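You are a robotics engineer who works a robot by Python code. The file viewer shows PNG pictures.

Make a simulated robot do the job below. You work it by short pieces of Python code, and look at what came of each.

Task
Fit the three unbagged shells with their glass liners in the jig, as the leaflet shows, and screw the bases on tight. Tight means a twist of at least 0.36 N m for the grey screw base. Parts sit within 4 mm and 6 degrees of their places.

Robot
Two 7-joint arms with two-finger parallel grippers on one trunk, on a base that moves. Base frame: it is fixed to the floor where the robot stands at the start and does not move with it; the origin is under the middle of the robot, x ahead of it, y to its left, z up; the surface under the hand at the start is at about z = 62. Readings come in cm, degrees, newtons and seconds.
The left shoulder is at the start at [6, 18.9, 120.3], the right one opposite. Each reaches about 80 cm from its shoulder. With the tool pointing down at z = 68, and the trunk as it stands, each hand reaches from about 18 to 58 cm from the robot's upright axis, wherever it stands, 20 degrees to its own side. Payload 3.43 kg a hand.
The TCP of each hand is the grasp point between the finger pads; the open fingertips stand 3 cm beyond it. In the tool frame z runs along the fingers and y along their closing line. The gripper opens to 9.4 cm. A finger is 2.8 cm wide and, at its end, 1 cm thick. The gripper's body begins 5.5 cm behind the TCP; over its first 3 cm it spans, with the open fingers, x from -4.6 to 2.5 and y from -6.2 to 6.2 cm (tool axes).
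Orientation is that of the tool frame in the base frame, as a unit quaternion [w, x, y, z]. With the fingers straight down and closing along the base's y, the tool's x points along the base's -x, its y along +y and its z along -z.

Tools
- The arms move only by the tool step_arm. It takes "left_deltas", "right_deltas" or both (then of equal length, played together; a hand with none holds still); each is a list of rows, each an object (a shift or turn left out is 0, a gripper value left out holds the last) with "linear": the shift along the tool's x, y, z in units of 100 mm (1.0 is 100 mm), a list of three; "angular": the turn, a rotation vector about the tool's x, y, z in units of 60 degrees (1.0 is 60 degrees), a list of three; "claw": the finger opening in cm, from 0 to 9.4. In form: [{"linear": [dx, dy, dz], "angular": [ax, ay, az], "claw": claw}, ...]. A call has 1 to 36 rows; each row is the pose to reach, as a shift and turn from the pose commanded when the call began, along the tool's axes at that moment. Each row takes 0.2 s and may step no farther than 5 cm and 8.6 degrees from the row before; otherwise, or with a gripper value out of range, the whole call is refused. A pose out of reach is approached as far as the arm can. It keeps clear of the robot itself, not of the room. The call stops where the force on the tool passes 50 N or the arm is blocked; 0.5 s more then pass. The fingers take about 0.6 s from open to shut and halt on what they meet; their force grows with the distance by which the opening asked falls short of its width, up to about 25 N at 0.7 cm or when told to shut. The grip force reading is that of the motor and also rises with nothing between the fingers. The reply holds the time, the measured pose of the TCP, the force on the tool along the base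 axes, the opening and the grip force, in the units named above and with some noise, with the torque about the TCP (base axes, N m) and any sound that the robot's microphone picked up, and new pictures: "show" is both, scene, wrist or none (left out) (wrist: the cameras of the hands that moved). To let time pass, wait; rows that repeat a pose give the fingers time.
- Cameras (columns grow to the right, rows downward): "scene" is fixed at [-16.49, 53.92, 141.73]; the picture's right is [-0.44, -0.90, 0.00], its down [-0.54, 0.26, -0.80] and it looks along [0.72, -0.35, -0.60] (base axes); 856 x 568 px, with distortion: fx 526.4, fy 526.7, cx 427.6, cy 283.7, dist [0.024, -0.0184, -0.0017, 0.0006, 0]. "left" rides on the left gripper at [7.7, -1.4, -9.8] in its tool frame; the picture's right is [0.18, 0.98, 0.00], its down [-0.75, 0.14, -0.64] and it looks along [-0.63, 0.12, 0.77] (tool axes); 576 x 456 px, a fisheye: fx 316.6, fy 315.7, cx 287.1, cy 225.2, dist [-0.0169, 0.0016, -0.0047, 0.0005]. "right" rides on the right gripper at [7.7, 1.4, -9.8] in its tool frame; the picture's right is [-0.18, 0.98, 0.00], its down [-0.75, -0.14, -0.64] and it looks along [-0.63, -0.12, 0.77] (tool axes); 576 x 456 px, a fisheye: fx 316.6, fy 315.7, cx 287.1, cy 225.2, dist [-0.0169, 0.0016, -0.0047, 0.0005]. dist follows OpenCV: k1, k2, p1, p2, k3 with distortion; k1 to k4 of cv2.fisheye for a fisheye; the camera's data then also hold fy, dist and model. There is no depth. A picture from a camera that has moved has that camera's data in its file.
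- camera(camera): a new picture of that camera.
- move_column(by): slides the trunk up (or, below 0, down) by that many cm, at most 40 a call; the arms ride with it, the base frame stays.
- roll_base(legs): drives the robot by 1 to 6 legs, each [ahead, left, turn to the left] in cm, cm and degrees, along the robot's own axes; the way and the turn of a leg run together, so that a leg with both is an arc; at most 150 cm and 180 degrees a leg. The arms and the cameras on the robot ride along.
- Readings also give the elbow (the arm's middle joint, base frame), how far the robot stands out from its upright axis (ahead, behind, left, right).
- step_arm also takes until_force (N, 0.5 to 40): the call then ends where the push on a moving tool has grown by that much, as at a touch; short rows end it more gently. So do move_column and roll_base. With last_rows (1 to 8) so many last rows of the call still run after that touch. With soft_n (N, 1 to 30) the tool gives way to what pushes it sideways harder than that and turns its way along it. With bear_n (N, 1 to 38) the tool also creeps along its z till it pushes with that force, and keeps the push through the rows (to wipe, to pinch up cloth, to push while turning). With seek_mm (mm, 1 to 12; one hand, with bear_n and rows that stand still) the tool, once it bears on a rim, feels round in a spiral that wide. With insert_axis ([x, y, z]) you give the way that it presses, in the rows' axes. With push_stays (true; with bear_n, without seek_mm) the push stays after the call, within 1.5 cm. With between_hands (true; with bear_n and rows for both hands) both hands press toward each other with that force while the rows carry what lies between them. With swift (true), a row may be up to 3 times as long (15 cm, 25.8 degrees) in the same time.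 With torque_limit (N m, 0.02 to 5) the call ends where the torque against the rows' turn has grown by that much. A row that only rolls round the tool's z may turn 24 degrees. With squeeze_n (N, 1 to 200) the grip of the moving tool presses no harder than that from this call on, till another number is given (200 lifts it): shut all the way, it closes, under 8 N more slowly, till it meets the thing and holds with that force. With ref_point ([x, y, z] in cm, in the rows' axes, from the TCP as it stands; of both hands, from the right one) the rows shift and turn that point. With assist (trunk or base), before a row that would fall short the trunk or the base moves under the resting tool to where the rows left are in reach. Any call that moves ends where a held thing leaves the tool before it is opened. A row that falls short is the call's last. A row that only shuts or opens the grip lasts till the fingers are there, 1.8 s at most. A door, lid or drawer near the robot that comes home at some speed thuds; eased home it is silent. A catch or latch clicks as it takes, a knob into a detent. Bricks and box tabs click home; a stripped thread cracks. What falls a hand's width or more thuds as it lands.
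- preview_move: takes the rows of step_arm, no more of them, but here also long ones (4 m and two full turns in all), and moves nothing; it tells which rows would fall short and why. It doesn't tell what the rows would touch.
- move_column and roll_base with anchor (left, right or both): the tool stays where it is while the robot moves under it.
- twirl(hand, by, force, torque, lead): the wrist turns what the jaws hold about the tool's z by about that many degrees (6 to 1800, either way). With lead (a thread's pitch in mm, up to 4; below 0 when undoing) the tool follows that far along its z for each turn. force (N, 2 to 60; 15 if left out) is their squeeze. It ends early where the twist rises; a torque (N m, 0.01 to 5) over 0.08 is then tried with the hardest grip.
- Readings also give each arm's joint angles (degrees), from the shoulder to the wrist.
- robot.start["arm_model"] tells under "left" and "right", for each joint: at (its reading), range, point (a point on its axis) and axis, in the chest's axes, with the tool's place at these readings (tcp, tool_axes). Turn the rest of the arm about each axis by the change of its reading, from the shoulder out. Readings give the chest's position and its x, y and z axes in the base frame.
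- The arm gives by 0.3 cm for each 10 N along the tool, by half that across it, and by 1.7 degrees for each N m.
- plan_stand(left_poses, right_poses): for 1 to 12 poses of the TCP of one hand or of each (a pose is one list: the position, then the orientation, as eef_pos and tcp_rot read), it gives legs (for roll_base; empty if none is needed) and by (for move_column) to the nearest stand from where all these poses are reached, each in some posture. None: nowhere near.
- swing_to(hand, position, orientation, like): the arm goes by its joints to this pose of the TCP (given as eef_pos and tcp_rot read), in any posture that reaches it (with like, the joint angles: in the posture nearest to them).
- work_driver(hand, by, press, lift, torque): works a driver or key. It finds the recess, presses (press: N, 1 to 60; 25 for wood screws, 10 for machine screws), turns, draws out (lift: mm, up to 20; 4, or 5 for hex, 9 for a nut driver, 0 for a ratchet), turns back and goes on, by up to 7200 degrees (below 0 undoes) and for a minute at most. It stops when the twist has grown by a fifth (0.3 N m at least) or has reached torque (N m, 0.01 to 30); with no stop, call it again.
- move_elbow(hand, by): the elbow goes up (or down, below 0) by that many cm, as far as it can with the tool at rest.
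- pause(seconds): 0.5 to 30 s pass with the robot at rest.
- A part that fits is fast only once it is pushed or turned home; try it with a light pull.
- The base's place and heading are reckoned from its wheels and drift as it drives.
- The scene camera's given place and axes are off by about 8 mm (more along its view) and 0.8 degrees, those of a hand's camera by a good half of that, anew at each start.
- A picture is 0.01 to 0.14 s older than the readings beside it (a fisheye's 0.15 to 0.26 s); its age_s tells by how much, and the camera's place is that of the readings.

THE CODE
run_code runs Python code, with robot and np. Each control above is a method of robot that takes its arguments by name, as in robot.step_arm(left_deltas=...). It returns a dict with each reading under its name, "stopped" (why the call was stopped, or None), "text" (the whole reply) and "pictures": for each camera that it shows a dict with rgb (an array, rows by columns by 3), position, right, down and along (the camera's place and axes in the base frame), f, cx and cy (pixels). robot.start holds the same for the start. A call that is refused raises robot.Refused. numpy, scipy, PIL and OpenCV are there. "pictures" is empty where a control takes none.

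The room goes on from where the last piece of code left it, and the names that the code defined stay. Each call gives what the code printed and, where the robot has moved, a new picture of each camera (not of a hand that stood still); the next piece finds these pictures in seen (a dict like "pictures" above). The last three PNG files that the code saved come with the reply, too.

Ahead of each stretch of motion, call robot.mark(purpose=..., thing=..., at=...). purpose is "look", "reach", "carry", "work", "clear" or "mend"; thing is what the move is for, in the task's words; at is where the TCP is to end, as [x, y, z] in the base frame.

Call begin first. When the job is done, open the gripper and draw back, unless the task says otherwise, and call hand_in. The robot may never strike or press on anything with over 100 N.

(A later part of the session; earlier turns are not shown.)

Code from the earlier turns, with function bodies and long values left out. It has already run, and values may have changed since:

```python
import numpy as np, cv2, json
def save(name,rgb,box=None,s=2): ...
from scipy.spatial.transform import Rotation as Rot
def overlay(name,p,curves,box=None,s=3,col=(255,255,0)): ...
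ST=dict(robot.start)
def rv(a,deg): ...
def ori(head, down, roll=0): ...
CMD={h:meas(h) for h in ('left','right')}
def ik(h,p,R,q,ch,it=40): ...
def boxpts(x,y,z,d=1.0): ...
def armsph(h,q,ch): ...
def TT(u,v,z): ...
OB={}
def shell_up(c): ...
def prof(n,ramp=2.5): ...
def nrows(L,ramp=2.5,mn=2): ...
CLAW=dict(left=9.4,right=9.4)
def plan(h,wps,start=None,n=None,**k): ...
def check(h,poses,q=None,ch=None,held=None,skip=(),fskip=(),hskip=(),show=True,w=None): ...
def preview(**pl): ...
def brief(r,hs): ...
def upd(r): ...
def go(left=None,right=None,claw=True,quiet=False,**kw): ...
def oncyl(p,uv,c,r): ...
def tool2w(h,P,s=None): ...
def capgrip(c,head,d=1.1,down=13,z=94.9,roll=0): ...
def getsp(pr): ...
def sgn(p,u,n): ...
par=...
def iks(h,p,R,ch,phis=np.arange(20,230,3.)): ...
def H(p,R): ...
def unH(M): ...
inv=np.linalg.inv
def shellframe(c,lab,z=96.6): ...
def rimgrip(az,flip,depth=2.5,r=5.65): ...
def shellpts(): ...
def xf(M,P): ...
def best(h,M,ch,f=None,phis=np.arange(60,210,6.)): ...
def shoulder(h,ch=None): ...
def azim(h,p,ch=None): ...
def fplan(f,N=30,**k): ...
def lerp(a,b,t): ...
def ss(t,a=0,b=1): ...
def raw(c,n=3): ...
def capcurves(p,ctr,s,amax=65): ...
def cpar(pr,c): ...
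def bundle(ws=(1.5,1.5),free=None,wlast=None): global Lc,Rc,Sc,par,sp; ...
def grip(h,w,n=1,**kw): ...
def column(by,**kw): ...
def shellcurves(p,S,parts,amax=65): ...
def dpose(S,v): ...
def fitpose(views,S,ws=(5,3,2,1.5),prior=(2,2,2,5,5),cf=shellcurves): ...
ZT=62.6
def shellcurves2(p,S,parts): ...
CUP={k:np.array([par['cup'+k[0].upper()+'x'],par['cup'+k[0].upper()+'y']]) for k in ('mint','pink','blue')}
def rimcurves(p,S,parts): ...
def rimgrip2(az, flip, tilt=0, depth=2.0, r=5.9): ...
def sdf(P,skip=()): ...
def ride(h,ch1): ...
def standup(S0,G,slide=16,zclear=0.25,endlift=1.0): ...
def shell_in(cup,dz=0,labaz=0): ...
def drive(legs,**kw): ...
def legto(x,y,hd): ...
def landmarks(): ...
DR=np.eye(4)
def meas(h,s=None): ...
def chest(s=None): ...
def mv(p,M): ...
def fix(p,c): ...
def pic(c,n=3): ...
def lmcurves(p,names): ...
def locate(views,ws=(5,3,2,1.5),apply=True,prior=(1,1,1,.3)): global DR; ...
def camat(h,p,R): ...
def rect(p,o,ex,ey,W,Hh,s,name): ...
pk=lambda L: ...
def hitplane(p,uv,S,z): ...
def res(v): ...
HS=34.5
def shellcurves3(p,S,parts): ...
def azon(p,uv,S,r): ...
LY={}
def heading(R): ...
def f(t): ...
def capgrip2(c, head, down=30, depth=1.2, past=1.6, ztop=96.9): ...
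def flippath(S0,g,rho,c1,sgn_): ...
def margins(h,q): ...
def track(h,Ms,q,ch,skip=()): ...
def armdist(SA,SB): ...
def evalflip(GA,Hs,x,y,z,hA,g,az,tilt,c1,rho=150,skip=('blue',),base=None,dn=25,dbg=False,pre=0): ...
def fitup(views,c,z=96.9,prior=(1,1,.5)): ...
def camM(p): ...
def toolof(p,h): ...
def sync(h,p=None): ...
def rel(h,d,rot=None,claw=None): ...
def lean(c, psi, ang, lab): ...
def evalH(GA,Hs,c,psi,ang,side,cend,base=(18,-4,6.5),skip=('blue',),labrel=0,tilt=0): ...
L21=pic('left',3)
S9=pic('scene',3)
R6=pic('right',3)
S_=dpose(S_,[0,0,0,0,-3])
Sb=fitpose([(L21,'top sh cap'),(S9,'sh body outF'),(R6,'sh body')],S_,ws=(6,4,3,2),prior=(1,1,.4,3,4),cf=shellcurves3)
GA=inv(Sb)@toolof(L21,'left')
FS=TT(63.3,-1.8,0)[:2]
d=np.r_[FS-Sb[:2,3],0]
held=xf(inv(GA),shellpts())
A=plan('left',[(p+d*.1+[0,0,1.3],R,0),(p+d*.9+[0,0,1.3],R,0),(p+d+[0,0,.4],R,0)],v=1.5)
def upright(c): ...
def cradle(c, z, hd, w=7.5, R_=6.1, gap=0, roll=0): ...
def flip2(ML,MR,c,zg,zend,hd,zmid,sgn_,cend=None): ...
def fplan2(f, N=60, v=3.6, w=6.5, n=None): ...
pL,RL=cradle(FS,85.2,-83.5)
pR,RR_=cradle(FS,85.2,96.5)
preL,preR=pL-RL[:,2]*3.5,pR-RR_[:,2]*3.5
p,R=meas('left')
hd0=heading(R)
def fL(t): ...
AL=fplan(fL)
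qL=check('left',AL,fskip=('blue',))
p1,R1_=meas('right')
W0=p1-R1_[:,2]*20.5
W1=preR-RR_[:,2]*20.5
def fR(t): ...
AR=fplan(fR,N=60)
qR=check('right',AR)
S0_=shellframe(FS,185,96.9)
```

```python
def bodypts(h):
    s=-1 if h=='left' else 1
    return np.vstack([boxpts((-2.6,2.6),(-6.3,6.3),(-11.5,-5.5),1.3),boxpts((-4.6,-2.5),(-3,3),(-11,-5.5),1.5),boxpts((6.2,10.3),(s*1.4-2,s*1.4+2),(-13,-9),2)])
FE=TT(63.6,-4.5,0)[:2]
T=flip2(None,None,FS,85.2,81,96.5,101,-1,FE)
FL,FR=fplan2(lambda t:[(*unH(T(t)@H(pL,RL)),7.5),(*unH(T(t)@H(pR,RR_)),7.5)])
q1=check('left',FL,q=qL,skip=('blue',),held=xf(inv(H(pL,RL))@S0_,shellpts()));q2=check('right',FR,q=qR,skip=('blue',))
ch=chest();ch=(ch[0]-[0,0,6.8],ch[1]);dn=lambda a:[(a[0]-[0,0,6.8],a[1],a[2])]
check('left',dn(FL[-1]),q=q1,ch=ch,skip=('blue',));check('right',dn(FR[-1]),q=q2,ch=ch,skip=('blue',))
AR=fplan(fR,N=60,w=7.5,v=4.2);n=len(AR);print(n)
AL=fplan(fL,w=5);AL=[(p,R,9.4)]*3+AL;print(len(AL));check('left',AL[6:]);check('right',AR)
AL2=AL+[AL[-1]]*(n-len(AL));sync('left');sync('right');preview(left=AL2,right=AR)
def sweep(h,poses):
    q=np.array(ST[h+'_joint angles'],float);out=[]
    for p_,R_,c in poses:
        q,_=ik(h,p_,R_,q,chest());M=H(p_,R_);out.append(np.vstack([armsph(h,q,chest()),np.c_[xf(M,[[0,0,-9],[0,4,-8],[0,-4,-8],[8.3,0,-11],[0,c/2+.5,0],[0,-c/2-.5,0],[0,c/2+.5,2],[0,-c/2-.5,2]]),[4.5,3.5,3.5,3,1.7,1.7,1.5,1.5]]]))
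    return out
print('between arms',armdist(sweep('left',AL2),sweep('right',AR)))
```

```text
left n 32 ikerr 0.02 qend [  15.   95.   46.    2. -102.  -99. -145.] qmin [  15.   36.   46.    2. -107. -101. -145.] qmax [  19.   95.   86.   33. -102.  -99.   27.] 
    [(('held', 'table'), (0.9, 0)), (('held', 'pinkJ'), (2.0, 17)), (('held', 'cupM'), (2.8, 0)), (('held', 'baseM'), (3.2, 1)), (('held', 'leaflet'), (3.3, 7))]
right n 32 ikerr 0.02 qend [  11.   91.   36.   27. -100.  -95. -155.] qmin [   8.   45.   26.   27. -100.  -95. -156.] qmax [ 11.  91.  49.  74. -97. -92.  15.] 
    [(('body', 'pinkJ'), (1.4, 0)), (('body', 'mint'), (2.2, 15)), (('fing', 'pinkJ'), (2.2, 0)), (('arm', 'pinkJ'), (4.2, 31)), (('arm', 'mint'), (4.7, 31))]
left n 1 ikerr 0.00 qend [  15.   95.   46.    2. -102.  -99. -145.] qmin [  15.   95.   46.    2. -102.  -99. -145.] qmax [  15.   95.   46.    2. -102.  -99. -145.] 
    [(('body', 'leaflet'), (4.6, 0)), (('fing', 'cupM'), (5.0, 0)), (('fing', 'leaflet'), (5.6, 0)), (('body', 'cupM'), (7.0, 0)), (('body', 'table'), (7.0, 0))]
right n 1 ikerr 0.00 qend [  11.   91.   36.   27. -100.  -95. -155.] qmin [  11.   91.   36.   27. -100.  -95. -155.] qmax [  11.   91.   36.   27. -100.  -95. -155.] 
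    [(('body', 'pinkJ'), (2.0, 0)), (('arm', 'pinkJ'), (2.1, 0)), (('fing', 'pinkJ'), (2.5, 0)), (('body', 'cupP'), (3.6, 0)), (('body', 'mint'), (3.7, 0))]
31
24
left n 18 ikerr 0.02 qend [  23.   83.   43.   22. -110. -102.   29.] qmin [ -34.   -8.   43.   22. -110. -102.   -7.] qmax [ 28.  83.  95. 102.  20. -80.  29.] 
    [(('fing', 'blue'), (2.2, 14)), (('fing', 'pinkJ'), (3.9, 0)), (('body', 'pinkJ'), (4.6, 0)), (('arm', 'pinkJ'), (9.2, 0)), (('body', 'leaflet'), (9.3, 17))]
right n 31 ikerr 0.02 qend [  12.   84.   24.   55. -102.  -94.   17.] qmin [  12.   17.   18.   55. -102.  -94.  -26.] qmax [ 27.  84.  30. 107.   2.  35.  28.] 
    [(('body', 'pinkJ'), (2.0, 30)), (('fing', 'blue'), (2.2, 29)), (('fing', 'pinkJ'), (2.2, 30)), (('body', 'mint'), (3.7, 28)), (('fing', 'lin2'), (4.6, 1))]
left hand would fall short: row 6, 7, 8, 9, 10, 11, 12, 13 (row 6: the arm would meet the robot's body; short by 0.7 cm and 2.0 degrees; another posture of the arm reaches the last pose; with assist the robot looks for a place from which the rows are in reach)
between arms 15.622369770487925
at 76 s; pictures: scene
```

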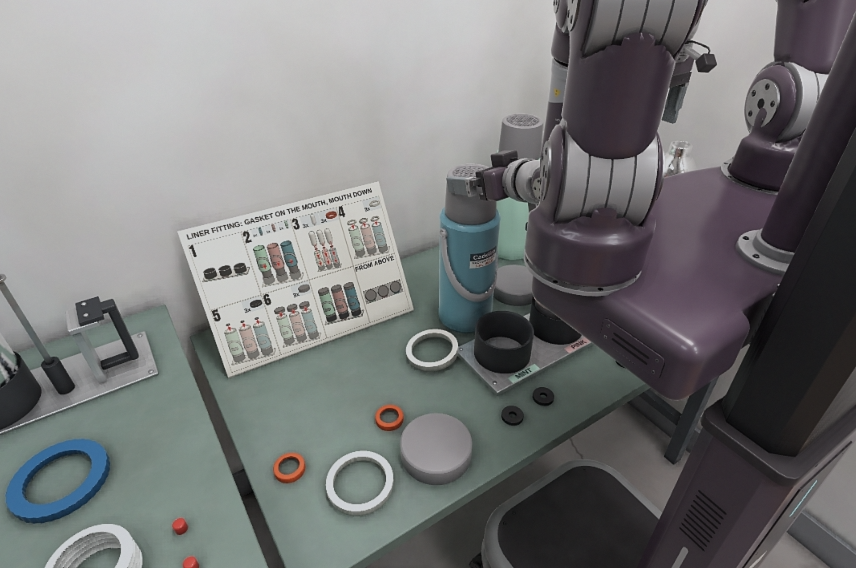

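```python
import inspect,time
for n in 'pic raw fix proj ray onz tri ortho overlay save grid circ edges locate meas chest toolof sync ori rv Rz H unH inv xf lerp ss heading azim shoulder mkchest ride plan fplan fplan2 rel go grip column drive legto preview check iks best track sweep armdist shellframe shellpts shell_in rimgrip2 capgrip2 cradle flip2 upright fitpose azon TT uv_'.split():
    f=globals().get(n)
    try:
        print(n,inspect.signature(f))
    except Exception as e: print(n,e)
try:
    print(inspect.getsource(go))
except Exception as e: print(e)
print(pL,pR,preL,preR)
print(len(AL2),len(AR),len(FL),len(FR))
for p in AL2: print(np.round(p[0],1), round(heading(p[1]),1), np.round(p[1][:,2],2), p[2:] )
```

```text
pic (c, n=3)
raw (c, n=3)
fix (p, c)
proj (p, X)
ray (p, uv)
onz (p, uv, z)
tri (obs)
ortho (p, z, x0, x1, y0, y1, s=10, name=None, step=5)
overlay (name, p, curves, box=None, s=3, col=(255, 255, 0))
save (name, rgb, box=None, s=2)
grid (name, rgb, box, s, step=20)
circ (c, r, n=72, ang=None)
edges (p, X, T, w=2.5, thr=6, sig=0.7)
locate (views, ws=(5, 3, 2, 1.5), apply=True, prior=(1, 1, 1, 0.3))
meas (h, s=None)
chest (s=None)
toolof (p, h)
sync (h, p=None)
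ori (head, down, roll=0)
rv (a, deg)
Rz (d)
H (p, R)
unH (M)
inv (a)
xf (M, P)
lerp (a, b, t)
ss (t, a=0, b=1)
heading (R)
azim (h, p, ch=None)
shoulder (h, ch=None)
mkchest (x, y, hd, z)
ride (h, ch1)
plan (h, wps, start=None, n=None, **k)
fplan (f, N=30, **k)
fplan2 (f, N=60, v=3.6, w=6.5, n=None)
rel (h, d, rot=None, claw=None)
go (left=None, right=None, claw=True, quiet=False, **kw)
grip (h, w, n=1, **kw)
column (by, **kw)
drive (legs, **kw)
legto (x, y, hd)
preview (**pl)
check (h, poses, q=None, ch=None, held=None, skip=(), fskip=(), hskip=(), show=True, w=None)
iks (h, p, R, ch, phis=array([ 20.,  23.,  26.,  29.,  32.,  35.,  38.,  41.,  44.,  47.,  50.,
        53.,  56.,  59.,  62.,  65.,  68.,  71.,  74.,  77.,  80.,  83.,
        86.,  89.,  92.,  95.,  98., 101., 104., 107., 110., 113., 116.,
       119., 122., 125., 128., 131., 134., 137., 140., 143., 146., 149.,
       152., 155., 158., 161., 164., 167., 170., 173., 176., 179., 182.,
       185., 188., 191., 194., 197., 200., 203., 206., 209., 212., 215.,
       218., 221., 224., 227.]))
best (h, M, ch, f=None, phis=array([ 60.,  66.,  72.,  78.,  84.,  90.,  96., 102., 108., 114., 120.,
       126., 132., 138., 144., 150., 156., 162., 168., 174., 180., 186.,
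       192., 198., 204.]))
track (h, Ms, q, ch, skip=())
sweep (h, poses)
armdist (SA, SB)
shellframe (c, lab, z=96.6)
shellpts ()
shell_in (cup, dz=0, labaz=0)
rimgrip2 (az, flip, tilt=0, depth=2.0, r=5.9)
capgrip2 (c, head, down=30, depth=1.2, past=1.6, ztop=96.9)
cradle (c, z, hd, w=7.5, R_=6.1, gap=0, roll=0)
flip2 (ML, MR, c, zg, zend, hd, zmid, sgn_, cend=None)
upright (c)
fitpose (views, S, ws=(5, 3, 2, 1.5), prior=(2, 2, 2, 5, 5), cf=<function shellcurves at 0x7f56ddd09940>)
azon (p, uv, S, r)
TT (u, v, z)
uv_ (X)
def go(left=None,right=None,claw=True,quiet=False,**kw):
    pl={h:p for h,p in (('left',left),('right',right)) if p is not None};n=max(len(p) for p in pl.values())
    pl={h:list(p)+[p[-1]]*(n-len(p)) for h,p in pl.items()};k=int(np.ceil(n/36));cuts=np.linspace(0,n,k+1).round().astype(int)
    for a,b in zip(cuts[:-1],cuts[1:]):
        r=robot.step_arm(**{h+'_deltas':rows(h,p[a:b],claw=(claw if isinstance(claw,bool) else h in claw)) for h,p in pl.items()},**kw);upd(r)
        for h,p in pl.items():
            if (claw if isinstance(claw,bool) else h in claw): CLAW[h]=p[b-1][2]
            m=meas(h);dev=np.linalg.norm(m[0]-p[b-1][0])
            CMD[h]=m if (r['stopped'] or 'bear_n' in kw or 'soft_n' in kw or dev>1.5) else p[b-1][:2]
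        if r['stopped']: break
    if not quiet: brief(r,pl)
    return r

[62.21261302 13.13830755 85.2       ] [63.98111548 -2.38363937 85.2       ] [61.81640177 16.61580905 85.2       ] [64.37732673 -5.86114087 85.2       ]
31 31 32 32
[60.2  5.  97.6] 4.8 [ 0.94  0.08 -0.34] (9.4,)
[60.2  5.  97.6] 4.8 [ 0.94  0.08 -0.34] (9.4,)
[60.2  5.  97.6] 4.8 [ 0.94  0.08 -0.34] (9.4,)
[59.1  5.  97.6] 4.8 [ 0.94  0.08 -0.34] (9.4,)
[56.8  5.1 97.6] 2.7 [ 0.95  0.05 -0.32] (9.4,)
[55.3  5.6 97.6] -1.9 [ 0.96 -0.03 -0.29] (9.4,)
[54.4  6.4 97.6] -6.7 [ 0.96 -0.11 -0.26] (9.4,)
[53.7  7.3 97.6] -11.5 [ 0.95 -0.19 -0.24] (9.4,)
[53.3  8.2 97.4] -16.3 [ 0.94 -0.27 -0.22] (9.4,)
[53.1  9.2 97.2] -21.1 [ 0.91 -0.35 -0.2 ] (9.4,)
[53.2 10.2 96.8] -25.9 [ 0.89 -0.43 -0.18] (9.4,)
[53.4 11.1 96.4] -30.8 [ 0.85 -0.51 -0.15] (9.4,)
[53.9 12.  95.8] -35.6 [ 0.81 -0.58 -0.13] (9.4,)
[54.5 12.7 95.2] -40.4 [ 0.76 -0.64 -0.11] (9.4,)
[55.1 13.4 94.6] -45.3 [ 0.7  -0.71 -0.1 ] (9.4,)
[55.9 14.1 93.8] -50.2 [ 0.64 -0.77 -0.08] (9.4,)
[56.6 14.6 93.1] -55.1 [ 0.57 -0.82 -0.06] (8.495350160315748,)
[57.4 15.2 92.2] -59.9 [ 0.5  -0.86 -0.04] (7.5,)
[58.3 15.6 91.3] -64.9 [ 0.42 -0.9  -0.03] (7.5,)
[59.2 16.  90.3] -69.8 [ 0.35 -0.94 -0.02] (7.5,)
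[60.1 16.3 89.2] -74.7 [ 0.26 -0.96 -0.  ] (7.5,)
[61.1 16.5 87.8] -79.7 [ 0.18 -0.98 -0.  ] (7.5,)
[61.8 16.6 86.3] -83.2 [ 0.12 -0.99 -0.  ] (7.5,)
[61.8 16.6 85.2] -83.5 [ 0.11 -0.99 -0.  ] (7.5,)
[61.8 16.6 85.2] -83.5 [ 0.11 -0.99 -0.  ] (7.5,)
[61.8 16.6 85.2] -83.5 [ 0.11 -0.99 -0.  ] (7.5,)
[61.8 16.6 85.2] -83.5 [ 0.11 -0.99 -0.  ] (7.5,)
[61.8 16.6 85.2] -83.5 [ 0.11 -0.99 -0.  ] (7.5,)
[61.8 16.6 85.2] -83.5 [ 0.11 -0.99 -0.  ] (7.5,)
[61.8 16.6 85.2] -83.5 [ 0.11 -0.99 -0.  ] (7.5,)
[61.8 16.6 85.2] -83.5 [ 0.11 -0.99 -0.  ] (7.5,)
at 76 s; pictures: none, as the robot has not moved
```

```python
for k,v in OB.items(): print(k,np.round(np.array(v,dtype=object).astype(float),1) if not isinstance(v,dict) else v)
print(LY)
print(par)
print(CUP,HS,DR)
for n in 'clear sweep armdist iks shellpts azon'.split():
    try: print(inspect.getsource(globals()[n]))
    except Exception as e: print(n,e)
ps=pic('scene');pl=pic('left');pr=pic('right')
save('a.png',ps['rgb'],s=2);save('b.png',pl['rgb'],s=1.5);save('c.png',pr['rgb'],s=1.5)
```

```text
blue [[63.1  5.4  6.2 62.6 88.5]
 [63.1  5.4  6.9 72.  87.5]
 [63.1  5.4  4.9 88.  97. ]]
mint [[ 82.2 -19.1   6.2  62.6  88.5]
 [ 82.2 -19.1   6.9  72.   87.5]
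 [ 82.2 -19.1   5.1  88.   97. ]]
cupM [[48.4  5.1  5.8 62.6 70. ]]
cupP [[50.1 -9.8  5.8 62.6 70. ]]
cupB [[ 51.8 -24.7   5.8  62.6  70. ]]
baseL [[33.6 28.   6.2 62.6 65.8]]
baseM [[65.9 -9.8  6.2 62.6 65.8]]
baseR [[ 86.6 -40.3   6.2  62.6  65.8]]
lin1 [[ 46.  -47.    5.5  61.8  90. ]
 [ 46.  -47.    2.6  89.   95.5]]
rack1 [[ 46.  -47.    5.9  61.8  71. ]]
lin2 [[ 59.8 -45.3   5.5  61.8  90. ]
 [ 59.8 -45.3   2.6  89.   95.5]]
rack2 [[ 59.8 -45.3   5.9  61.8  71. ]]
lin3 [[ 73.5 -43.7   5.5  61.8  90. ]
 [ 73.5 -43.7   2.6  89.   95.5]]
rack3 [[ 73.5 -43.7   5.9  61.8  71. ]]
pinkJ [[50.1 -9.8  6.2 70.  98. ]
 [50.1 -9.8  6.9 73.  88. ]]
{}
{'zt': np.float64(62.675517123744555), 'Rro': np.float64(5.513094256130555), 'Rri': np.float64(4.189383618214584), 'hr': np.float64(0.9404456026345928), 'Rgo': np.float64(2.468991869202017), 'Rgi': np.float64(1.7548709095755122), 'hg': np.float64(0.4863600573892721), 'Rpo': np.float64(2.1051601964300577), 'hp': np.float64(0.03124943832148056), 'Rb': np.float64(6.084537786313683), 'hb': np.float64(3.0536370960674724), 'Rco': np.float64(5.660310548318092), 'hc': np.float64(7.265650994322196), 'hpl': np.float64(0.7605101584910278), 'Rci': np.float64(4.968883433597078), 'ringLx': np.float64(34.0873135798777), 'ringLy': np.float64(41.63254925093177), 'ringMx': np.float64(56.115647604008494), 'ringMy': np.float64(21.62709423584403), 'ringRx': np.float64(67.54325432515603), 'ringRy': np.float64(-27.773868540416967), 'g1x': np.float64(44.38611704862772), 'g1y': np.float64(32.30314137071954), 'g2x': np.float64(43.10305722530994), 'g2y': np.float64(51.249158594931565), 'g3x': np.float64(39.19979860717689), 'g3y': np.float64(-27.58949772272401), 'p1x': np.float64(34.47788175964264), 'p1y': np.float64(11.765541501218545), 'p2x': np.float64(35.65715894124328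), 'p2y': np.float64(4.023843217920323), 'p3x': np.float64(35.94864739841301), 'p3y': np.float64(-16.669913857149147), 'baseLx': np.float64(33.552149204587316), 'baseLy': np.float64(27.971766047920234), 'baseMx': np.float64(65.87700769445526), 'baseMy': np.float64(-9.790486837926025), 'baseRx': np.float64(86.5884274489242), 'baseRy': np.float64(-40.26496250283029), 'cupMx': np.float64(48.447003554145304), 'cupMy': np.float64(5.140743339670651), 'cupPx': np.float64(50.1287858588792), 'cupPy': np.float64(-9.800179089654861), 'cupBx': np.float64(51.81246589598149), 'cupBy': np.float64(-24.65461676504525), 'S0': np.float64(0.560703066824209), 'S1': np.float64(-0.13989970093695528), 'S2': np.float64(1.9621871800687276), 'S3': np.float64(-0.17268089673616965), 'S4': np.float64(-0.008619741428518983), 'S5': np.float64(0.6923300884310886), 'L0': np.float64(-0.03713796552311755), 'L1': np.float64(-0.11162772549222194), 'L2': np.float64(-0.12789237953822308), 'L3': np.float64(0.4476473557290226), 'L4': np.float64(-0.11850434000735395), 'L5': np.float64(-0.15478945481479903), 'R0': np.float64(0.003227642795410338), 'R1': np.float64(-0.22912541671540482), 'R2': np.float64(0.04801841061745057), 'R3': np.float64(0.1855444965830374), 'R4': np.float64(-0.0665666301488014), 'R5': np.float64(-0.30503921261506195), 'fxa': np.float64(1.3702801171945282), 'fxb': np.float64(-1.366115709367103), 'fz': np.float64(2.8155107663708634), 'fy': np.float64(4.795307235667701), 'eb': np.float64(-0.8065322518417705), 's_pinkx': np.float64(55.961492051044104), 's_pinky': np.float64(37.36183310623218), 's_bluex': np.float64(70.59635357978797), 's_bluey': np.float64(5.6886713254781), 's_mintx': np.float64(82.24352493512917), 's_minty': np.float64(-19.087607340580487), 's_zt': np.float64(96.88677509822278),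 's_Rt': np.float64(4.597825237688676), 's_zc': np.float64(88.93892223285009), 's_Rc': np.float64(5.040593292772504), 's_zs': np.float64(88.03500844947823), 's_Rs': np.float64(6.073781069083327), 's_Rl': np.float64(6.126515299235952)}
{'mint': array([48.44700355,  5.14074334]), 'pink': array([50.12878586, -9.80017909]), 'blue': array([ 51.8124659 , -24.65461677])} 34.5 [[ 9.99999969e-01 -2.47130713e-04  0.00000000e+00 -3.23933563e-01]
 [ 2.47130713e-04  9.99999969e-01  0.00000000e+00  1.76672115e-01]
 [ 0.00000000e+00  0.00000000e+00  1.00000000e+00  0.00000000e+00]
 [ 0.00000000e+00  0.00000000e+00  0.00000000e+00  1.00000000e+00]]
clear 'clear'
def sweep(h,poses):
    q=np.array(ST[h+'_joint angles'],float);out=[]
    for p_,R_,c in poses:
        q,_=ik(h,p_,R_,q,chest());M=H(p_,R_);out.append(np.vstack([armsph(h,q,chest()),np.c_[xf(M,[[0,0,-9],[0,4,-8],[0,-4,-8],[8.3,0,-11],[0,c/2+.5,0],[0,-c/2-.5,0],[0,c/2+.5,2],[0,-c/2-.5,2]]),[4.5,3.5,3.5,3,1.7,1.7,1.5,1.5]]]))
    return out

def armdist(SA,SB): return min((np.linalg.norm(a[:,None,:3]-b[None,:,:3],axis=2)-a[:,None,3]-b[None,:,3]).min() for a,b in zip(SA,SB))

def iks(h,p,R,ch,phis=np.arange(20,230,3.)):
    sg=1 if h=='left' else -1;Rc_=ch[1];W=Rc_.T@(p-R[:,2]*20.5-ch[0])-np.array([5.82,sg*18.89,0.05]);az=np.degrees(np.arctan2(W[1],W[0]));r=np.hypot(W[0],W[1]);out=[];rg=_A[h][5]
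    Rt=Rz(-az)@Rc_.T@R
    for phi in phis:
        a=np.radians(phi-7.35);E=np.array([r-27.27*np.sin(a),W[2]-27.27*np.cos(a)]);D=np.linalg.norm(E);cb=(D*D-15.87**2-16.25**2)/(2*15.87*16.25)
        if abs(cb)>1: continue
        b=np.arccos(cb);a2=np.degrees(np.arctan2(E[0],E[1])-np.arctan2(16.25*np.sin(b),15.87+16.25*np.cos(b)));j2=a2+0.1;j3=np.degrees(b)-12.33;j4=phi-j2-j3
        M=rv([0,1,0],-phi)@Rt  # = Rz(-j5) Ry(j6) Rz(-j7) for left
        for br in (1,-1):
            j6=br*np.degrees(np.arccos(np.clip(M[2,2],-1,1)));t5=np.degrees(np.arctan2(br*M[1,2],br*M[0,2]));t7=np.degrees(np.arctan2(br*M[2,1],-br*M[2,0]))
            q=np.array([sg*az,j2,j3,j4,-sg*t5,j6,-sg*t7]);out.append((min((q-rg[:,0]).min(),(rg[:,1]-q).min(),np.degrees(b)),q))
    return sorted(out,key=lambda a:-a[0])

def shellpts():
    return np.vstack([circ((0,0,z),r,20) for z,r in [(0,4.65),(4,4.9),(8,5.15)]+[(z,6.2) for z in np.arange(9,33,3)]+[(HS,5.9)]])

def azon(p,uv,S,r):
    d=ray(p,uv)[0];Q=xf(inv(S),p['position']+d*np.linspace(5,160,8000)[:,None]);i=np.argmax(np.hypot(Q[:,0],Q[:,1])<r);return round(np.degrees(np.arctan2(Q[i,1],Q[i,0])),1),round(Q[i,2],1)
at 76 s; pictures: a.png, b.png, c.png
```

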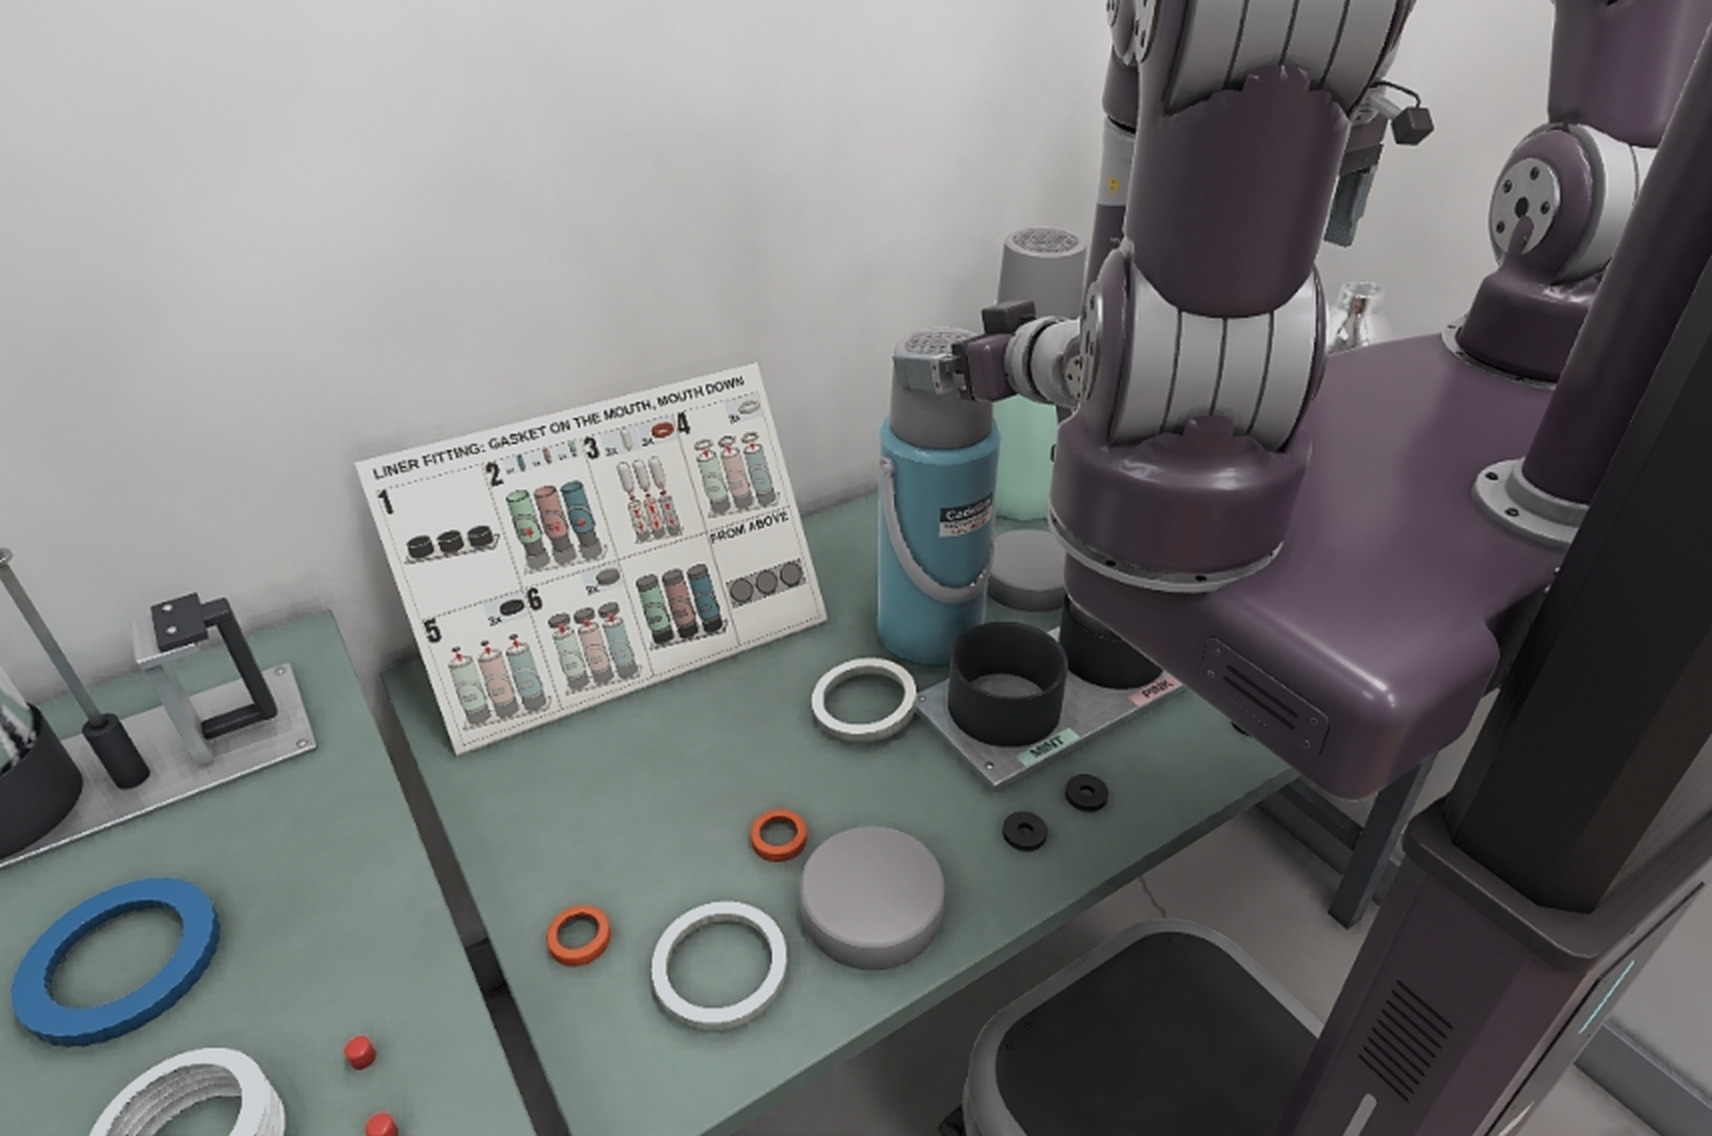

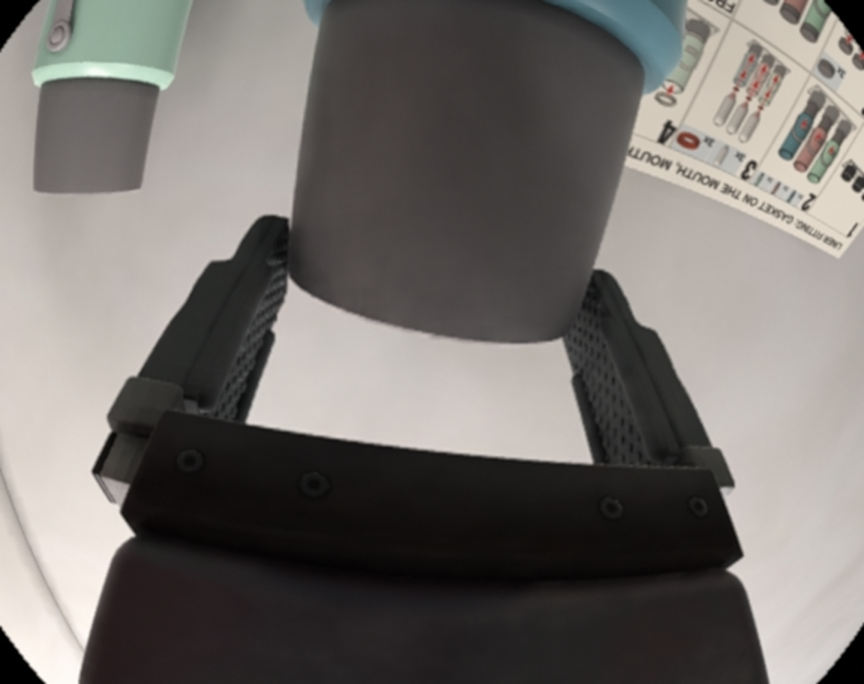

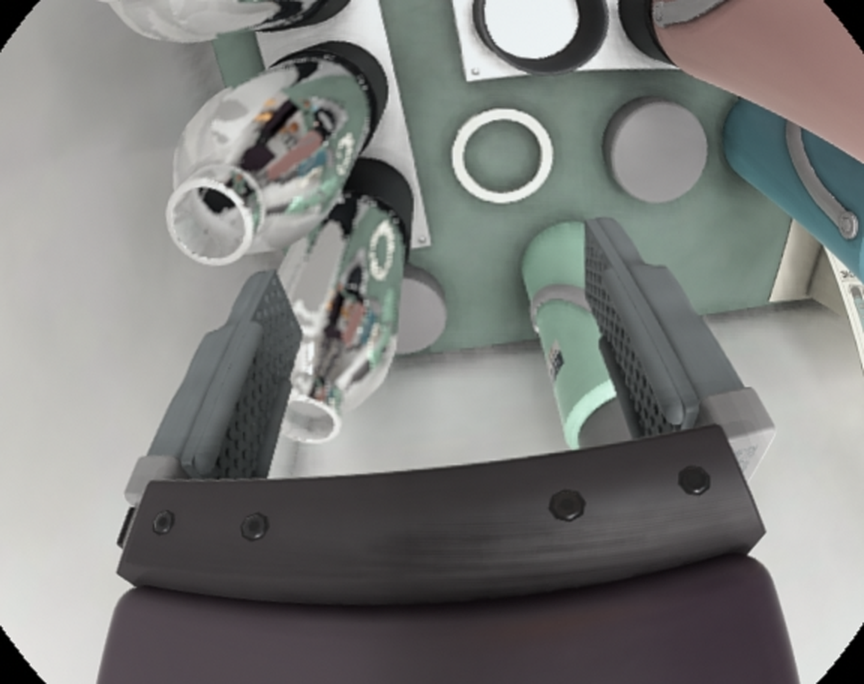

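```python
print(CMD['left'][0],meas('left')[0],hd0,ST['left_wrist_force'])
p0L,R0L=CMD['left']
def fL(t):
    hd=lerp(4.8,-83.5,ss(t,.08,.9));dn=lerp(20,0,ss(t,.3,.85));Rn=ori(hd,dn)
    rad=np.linalg.norm(p0L[:2]-FS)+0.9*ss(t,0,.12)+(np.linalg.norm(preL[:2]-FS)-np.linalg.norm(p0L[:2]-FS)-0.9)*ss(t,.22,.68)
    a=np.radians(hd+180);off=(p0L[:2]-(FS+np.linalg.norm(p0L[:2]-FS)*np.array([np.cos(np.radians(184.8)),np.sin(np.radians(184.8))])))*(1-ss(t,.15,.4))
    return np.r_[FS+off+rad*np.array([np.cos(a),np.sin(a)]),p0L[2]+2.6*ss(t,0,.14)+(85.2-p0L[2]-2.6)*ss(t,.5,1)],Rn,float(lerp(9.4,7.5,t>.75))
AL=fplan(fL,N=60,n=28)
AL2=[(p0L,R0L,9.4)]*3+AL
for p_ in AL2[::2]: print(p_[0].round(1),round(heading(p_[1]),1),p_[2])
qL=check('left',AL2);qR=check('right',AR)
check('left',AL2[7:])
print(armdist(sweep('left',AL2),sweep('right',AR)))
preview(left=AL2,right=AR)
```

```text
[60.244866    5.04164067 97.57      ] [60.244866    5.04164067 97.57      ] 4.782915842652658 [0.1, 0.1, -1.1]
[60.2  5.  97.6] 4.8 9.4
[60.2  5.  97.6] 4.8 9.4
[59.4  5.  99.7] 4.6 9.4
[ 59.3   5.5 100.2] -2.9 9.4
[ 58.8   6.2 100.2] -10.7 9.4
[ 58.    7.1 100.2] -18.5 9.4
[ 57.3   8.2 100.2] -26.1 9.4
[ 56.7   9.6 100.2] -33.7 9.4
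[ 56.5  11.2 100.2] -41.1 9.4
[56.6 12.7 99.8] -48.5 9.4
[57.1 14.2 98.8] -55.9 9.4
[58.1 15.4 97.1] -63.2 9.4
[59.3 16.  94.8] -70.5 9.4
[60.7 16.4 91.6] -77.9 7.5
[61.8 16.6 87.4] -83.3 7.5
[61.8 16.6 85.2] -83.5 7.5
left n 31 ikerr 0.01 qend [  23.   83.   42.   24. -110. -102.   29.] qmin [ -40.  -13.   42.   24. -110. -102.   -5.] qmax [ 27.  83.  86. 103.  40. -63.  29.] 
    [(('fing', 'blue'), (-0.3, 0)), (('body', 'pinkJ'), (1.6, 0)), (('fing', 'pinkJ'), (3.1, 3)), (('body', 'blue'), (3.8, 0)), (('arm', 'pinkJ'), (4.3, 0))]
right n 31 ikerr 0.02 qend [  12.   84.   24.   55. -102.  -94.   17.] qmin [  12.   17.   18.   55. -102.  -94.  -26.] qmax [ 27.  84.  30. 107.   2.  35.  28.] 
    [(('body', 'pinkJ'), (2.0, 30)), (('fing', 'blue'), (2.2, 29)), (('fing', 'pinkJ'), (2.2, 30)), (('body', 'mint'), (3.7, 28)), (('fing', 'lin2'), (4.6, 1))]
left n 24 ikerr 0.01 qend [  23.   83.   42.   24. -110. -102.   29.] qmin [ -29.  -13.   42.   24. -110. -102.   -2.] qmax [ 27.  83.  86. 103.  16. -64.  29.] 
    [(('fing', 'blue'), (0.8, 0)), (('body', 'pinkJ'), (4.4, 0)), (('fing', 'pinkJ'), (4.8, 0)), (('body', 'blue'), (5.8, 0)), (('arm', 'pinkJ'), (8.5, 0))]
15.622369770487918
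every row is in reach
at 76 s; pictures: scene
```

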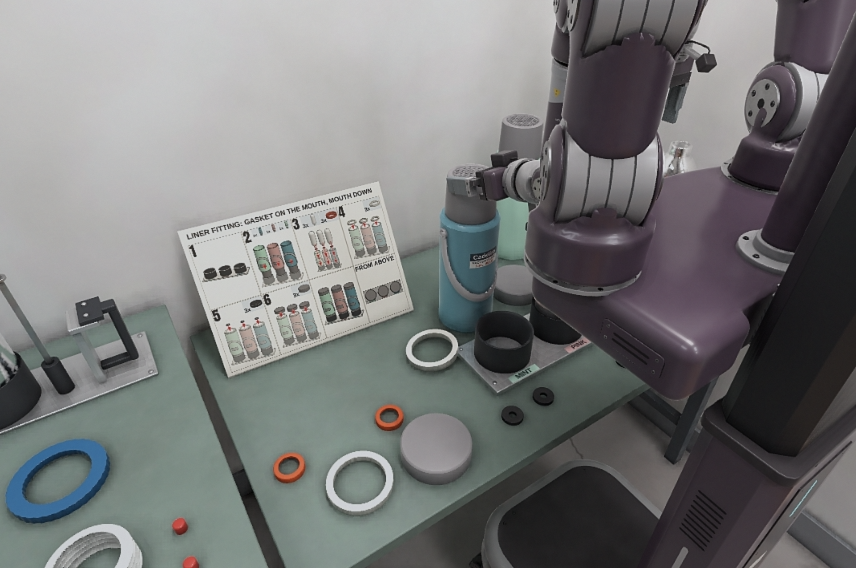

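```python
robot.mark(purpose='reach',thing='blue shell',at=[float(x) for x in pL])
r=go(left=AL2,right=AR)
ps=pic('scene');pl=pic('left');pr=pic('right')
S0=shellframe(FS,185,96.9)
Sb=fitpose([(ps,'top sh cap body'),(pl,'body'),(pr,'body')],S0,cf=shellcurves3,prior=(1,1,.3,1,1))
print(Sb[:3,3],Sb[:3,2])
```

```text
t 83.3 stopped: None
  left [62.22, 16.36, 85.24] F [-0.3, -0.1, -1.0] T [-0.01, 0.01, -0.01] w 7.5 g 0.0 q [22.9, 85.1, 35.2, 31.4, -110.8, -100.6, 26.3]
  right [64.7, -6.2, 85.18] F [0.1, 0.0, 0.4] T [0.0, 0.03, 0.02] w 7.52 g 0.2 q [12.8, 84.3, 25.1, 54.0, -102.2, -93.3, 16.2]
  | left joints allow a turn about the tool's z of: [210.0, -150.0]
  | right joints allow a turn about the tool's z of: [160.0, -200.0]
fit [-0.13  0.24 -0.12  0.24 -0.  ] cost/pt 0.28 n 127
[63.20486928  5.62471357 97.01791729] [ 4.03422471e-04 -4.17757976e-03 -9.99991193e-01]
at 83 s; pictures: scene, right, left
```

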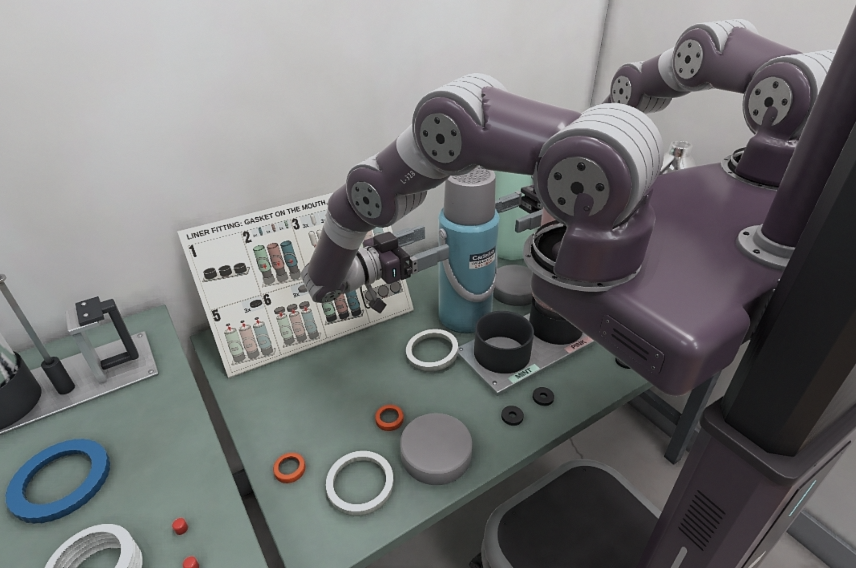

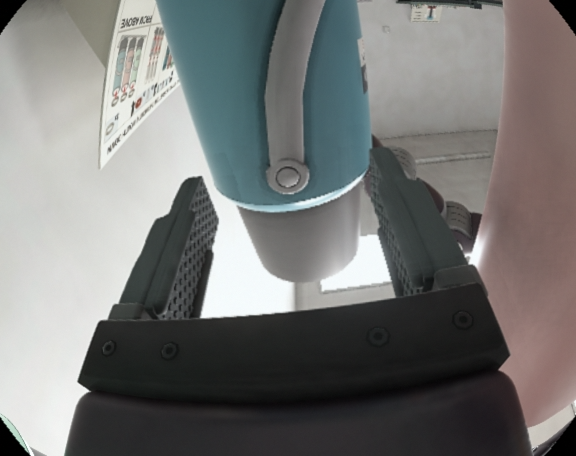

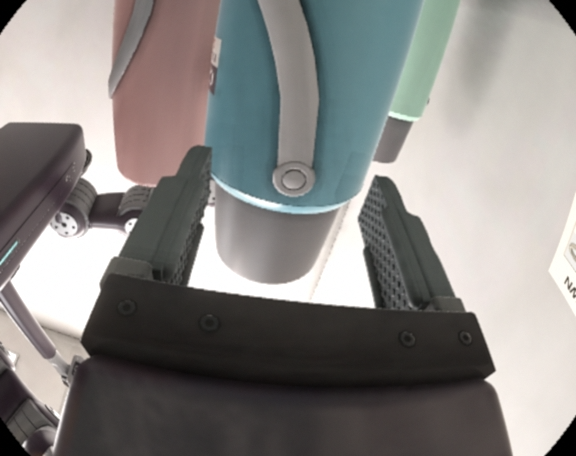

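```python
FS=np.array([63.2,5.6])
def cr(ov): return cradle(FS,85.2,-83.5,gap=-ov),cradle(FS,85.2,96.5,gap=-ov)
def seg(h,goal,n,claw=None):
    p,R=CMD[h];c=CLAW[h] if claw is None else claw;dr=Rot.from_matrix(R.T@goal[1]).as_rotvec()
    return [(lerp(p,goal[0],s),R@Rot.from_rotvec(dr*s).as_matrix(),c) for s in ss(np.arange(1,n+1)/n)]
a,b=cr(0.35)
r=go(left=seg('left',a,8),right=seg('right',b,8))
```

```text
t 85.4 stopped: None
  left [62.75, 13.09, 85.18] F [-0.8, 3.5, -0.3] T [0.04, 0.01, 0.01] w 7.53 g 0.7 q [18.6, 82.5, 38.0, 33.9, -107.3, -97.9, 24.4]
  right [64.38, -2.13, 85.1] F [1.0, -3.9, 0.6] T [0.04, 0.0, -0.18] w 7.53 g 0.6 q [7.1, 83.2, 26.2, 55.4, -96.4, -91.5, 15.1]
  | left joints allow a turn about the tool's z of: [200.0, -150.0]
  | right joints allow a turn about the tool's z of: [160.0, -200.0]
at 85 s; pictures: scene, right, left
```

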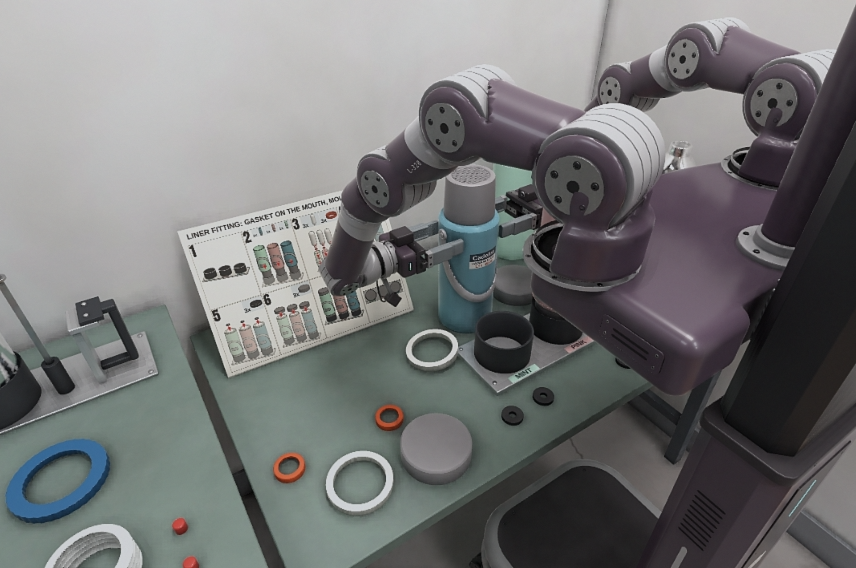

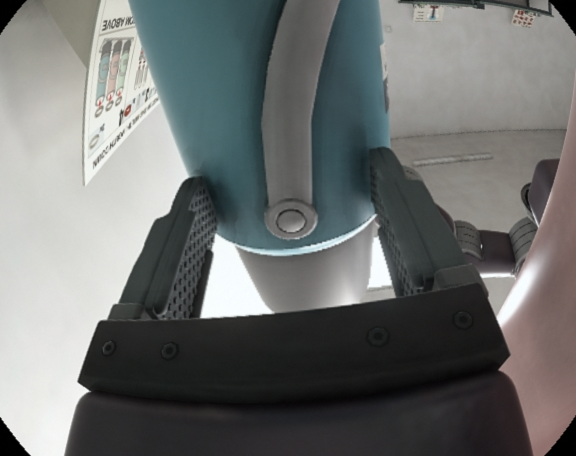

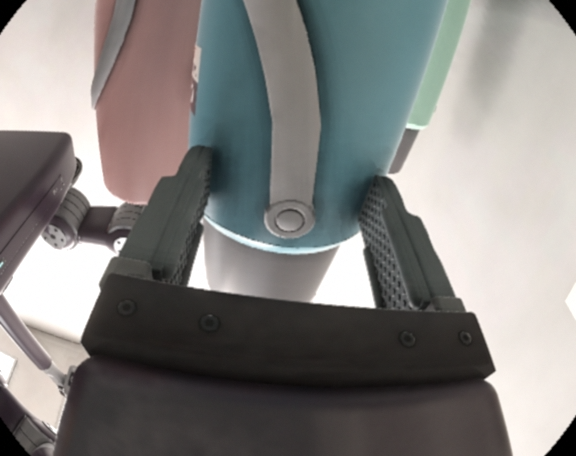

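```python
a,b=cr(1.05)
r=go(left=seg('left',a,3),right=seg('right',b,3))
```

```text
t 86.2 stopped: None
  left [62.88, 12.86, 85.19] F [-2.9, 22.7, -2.5] T [0.04, -0.01, 0.0] w 7.62 g 3.0 q [18.4, 82.2, 38.2, 34.2, -107.1, -97.7, 24.2]
  right [64.46, -2.11, 85.24] F [3.2, -22.7, -0.8] T [0.09, 0.02, -0.16] w 7.6 g 2.3 q [7.1, 83.3, 26.2, 55.3, -96.1, -91.6, 15.0]
  | left joints allow a turn about the tool's z of: [200.0, -150.0]
  | right joints allow a turn about the tool's z of: [160.0, -200.0]
at 86 s; pictures: scene, right, left
```

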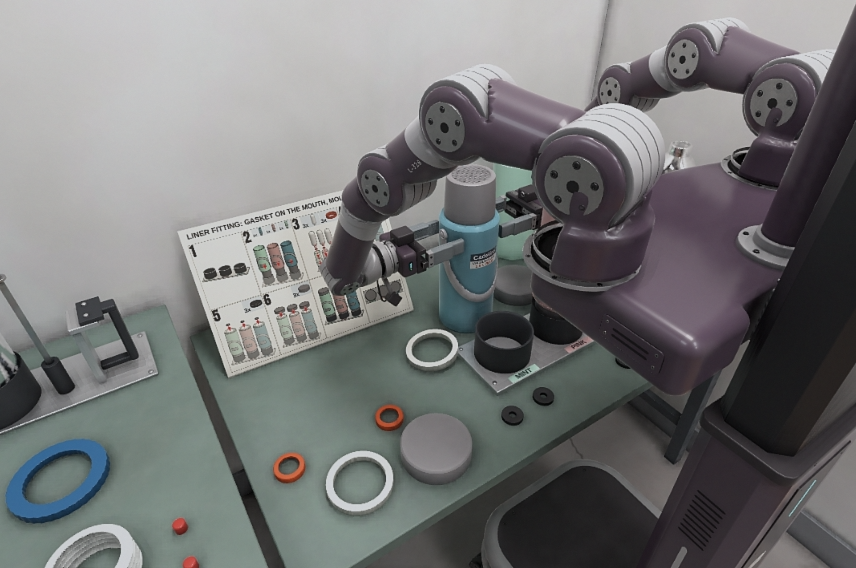

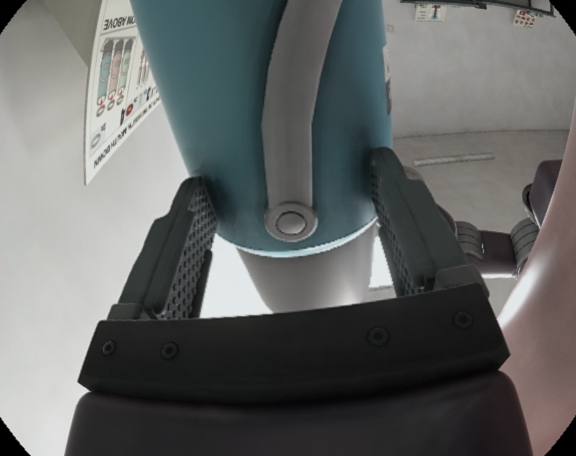

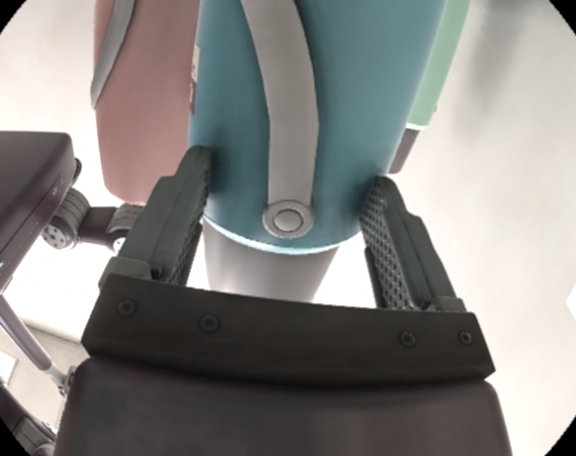

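```python
ML,MR=H(*CMD['left']),H(*CMD['right'])
T=flip2(None,None,FS,85.2,81,96.5,101,-1,FE)
FL,FR=fplan2(lambda t:[(*unH(T(t)@ML),7.5),(*unH(T(t)@MR),7.5)],n=38)
Sb=shellframe(FS,185,96.9)
held=xf(inv(ML)@Sb,shellpts())
check('left',FL,held=held,skip=('blue',));check('right',FR,skip=('blue',))
print(armdist(sweep('left',FL),sweep('right',FR)))
preview(left=FL,right=FR)
for i in range(0,38,3):
    M=H(*FL[i][:2])@inv(ML)@Sb;print(i,M[:3,3].round(1),round(np.degrees(np.arccos(-M[2,2])),0),xf(M,shellpts())[:,2].min().round(1))
print(FE,(T(1)@Sb).round(2))
```

```text
Traceback (most recent call last):
  File "code76", line 7, in <module>
    check('left',FL,held=held,skip=('blue',));check('right',FR,skip=('blue',))
    ~~~~~^^^^^^^^^^^^^^^^^^^^^^^^^^^^^^^^^^^^
  File "code10", line 109, in check
    q,e=ik(h,p,R,q,ch);emax=max(emax,e);Q.append(q);S=armsph(h,q,ch)
                                                      ~~~~~~^^^^^^^^
  File "code10", line 51, in armsph
    return np.vstack([seg(pts[1],pts[2],7,6.5),seg(pts[2],pts[3],6.5,6),seg(pts[3],pts[4],6,4.5,5),seg(pts[4],pts[5],4.5,4.2),seg(pts[5],p-R[:,2]*13,4.4,4.4,4)])
                      ~~~^^^^^^^^^^^^^^^^^^^^^
  File "code74", line 5, in seg
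    p,R=CMD[h];c=CLAW[h] if claw is None else claw;dr=Rot.from_matrix(R.T@goal[1]).as_rotvec()
        ~~~^^^
TypeError: unhashable type: 'numpy.ndarray'
at 86 s; pictures: none, as the robot has not moved
```

```python
import linecache
line=seg
def seg(a,b,r0,r1,n=8): t=np.linspace(0,1,n)[:,None];return np.c_[a+(b-a)*t,r0+(r1-r0)*t]
check('left',FL,held=held,skip=('blue',));check('right',FR,skip=('blue',))
print(armdist(sweep('left',FL),sweep('right',FR)))
preview(left=FL,right=FR)
for i in range(0,38,3):
    M=H(*FL[i][:2])@inv(ML)@Sb;print(i,M[:3,3].round(1),round(np.degrees(np.arccos(-M[2,2])),0),xf(M,shellpts())[:,2].min().round(1))
print(FE,(T(1)@Sb).round(2))
```

```text
left n 38 ikerr 0.02 qend [  14.   95.   45.    5. -101.  -98. -146.] qmin [  14.   37.   40.    5. -106.  -98. -147.] qmax [  17.   95.   74.   49. -101.  -97.   23.] 
    [(('held', 'table'), (0.7, 0)), (('held', 'pinkJ'), (2.1, 20)), (('held', 'cupM'), (2.8, 0)), (('held', 'leaflet'), (3.1, 8)), (('held', 'baseM'), (3.4, 1))]
right n 38 ikerr 0.02 qend [  10.   92.   37.   25.  -99.  -94. -155.] qmin [   6.   44.   27.   25.  -99.  -94. -156.] qmax [ 10.  92.  51.  73. -96. -92.  15.] 
    [(('body', 'pinkJ'), (1.4, 33)), (('fing', 'pinkJ'), (2.3, 34)), (('body', 'mint'), (2.9, 18)), (('arm', 'pinkJ'), (3.5, 37)), (('arm', 'mint'), (4.7, 37))]
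6.522369770487929
every row is in reach
0 [63.2  5.6 97.8] 0.0 63.3
3 [ 60.7   5.  104.1] 13.0 69.2
6 [ 57.8   4.4 107.3] 28.0 74.1
9 [ 55.2   3.9 108. ] 44.0 79.2
12 [ 53.3   3.4 106.8] 60.0 84.4
15 [ 52.1   3.1 103.9] 76.0 89.7
18 [ 51.8   2.8 100.7] 92.0 94.7
21 [52.4  2.7 97.5] 107.0 93.1
24 [53.8  2.6 94.6] 123.0 90.7
27 [55.9  2.6 90.7] 139.0 87.6
30 [58.6  2.7 85.3] 155.0 83.3
33 [61.7  2.8 78.2] 170.0 77.5
code78:7: RuntimeWarning: invalid value encountered in arccos
  M=H(*FL[i][:2])@inv(ML)@Sb;print(i,M[:3,3].round(1),round(np.degrees(np.arccos(-M[2,2])),0),xf(M,shellpts())[:,2].min().round(1))
36 [63.7  2.8 70.2] nan 70.2
[63.70058448  2.72865105] [[ 0.99 -0.14  0.   63.7 ]
 [ 0.14  0.99  0.    2.73]
 [-0.    0.    1.   69.3 ]
 [ 0.    0.    0.    1.  ]]
at 86 s; pictures: scene
```

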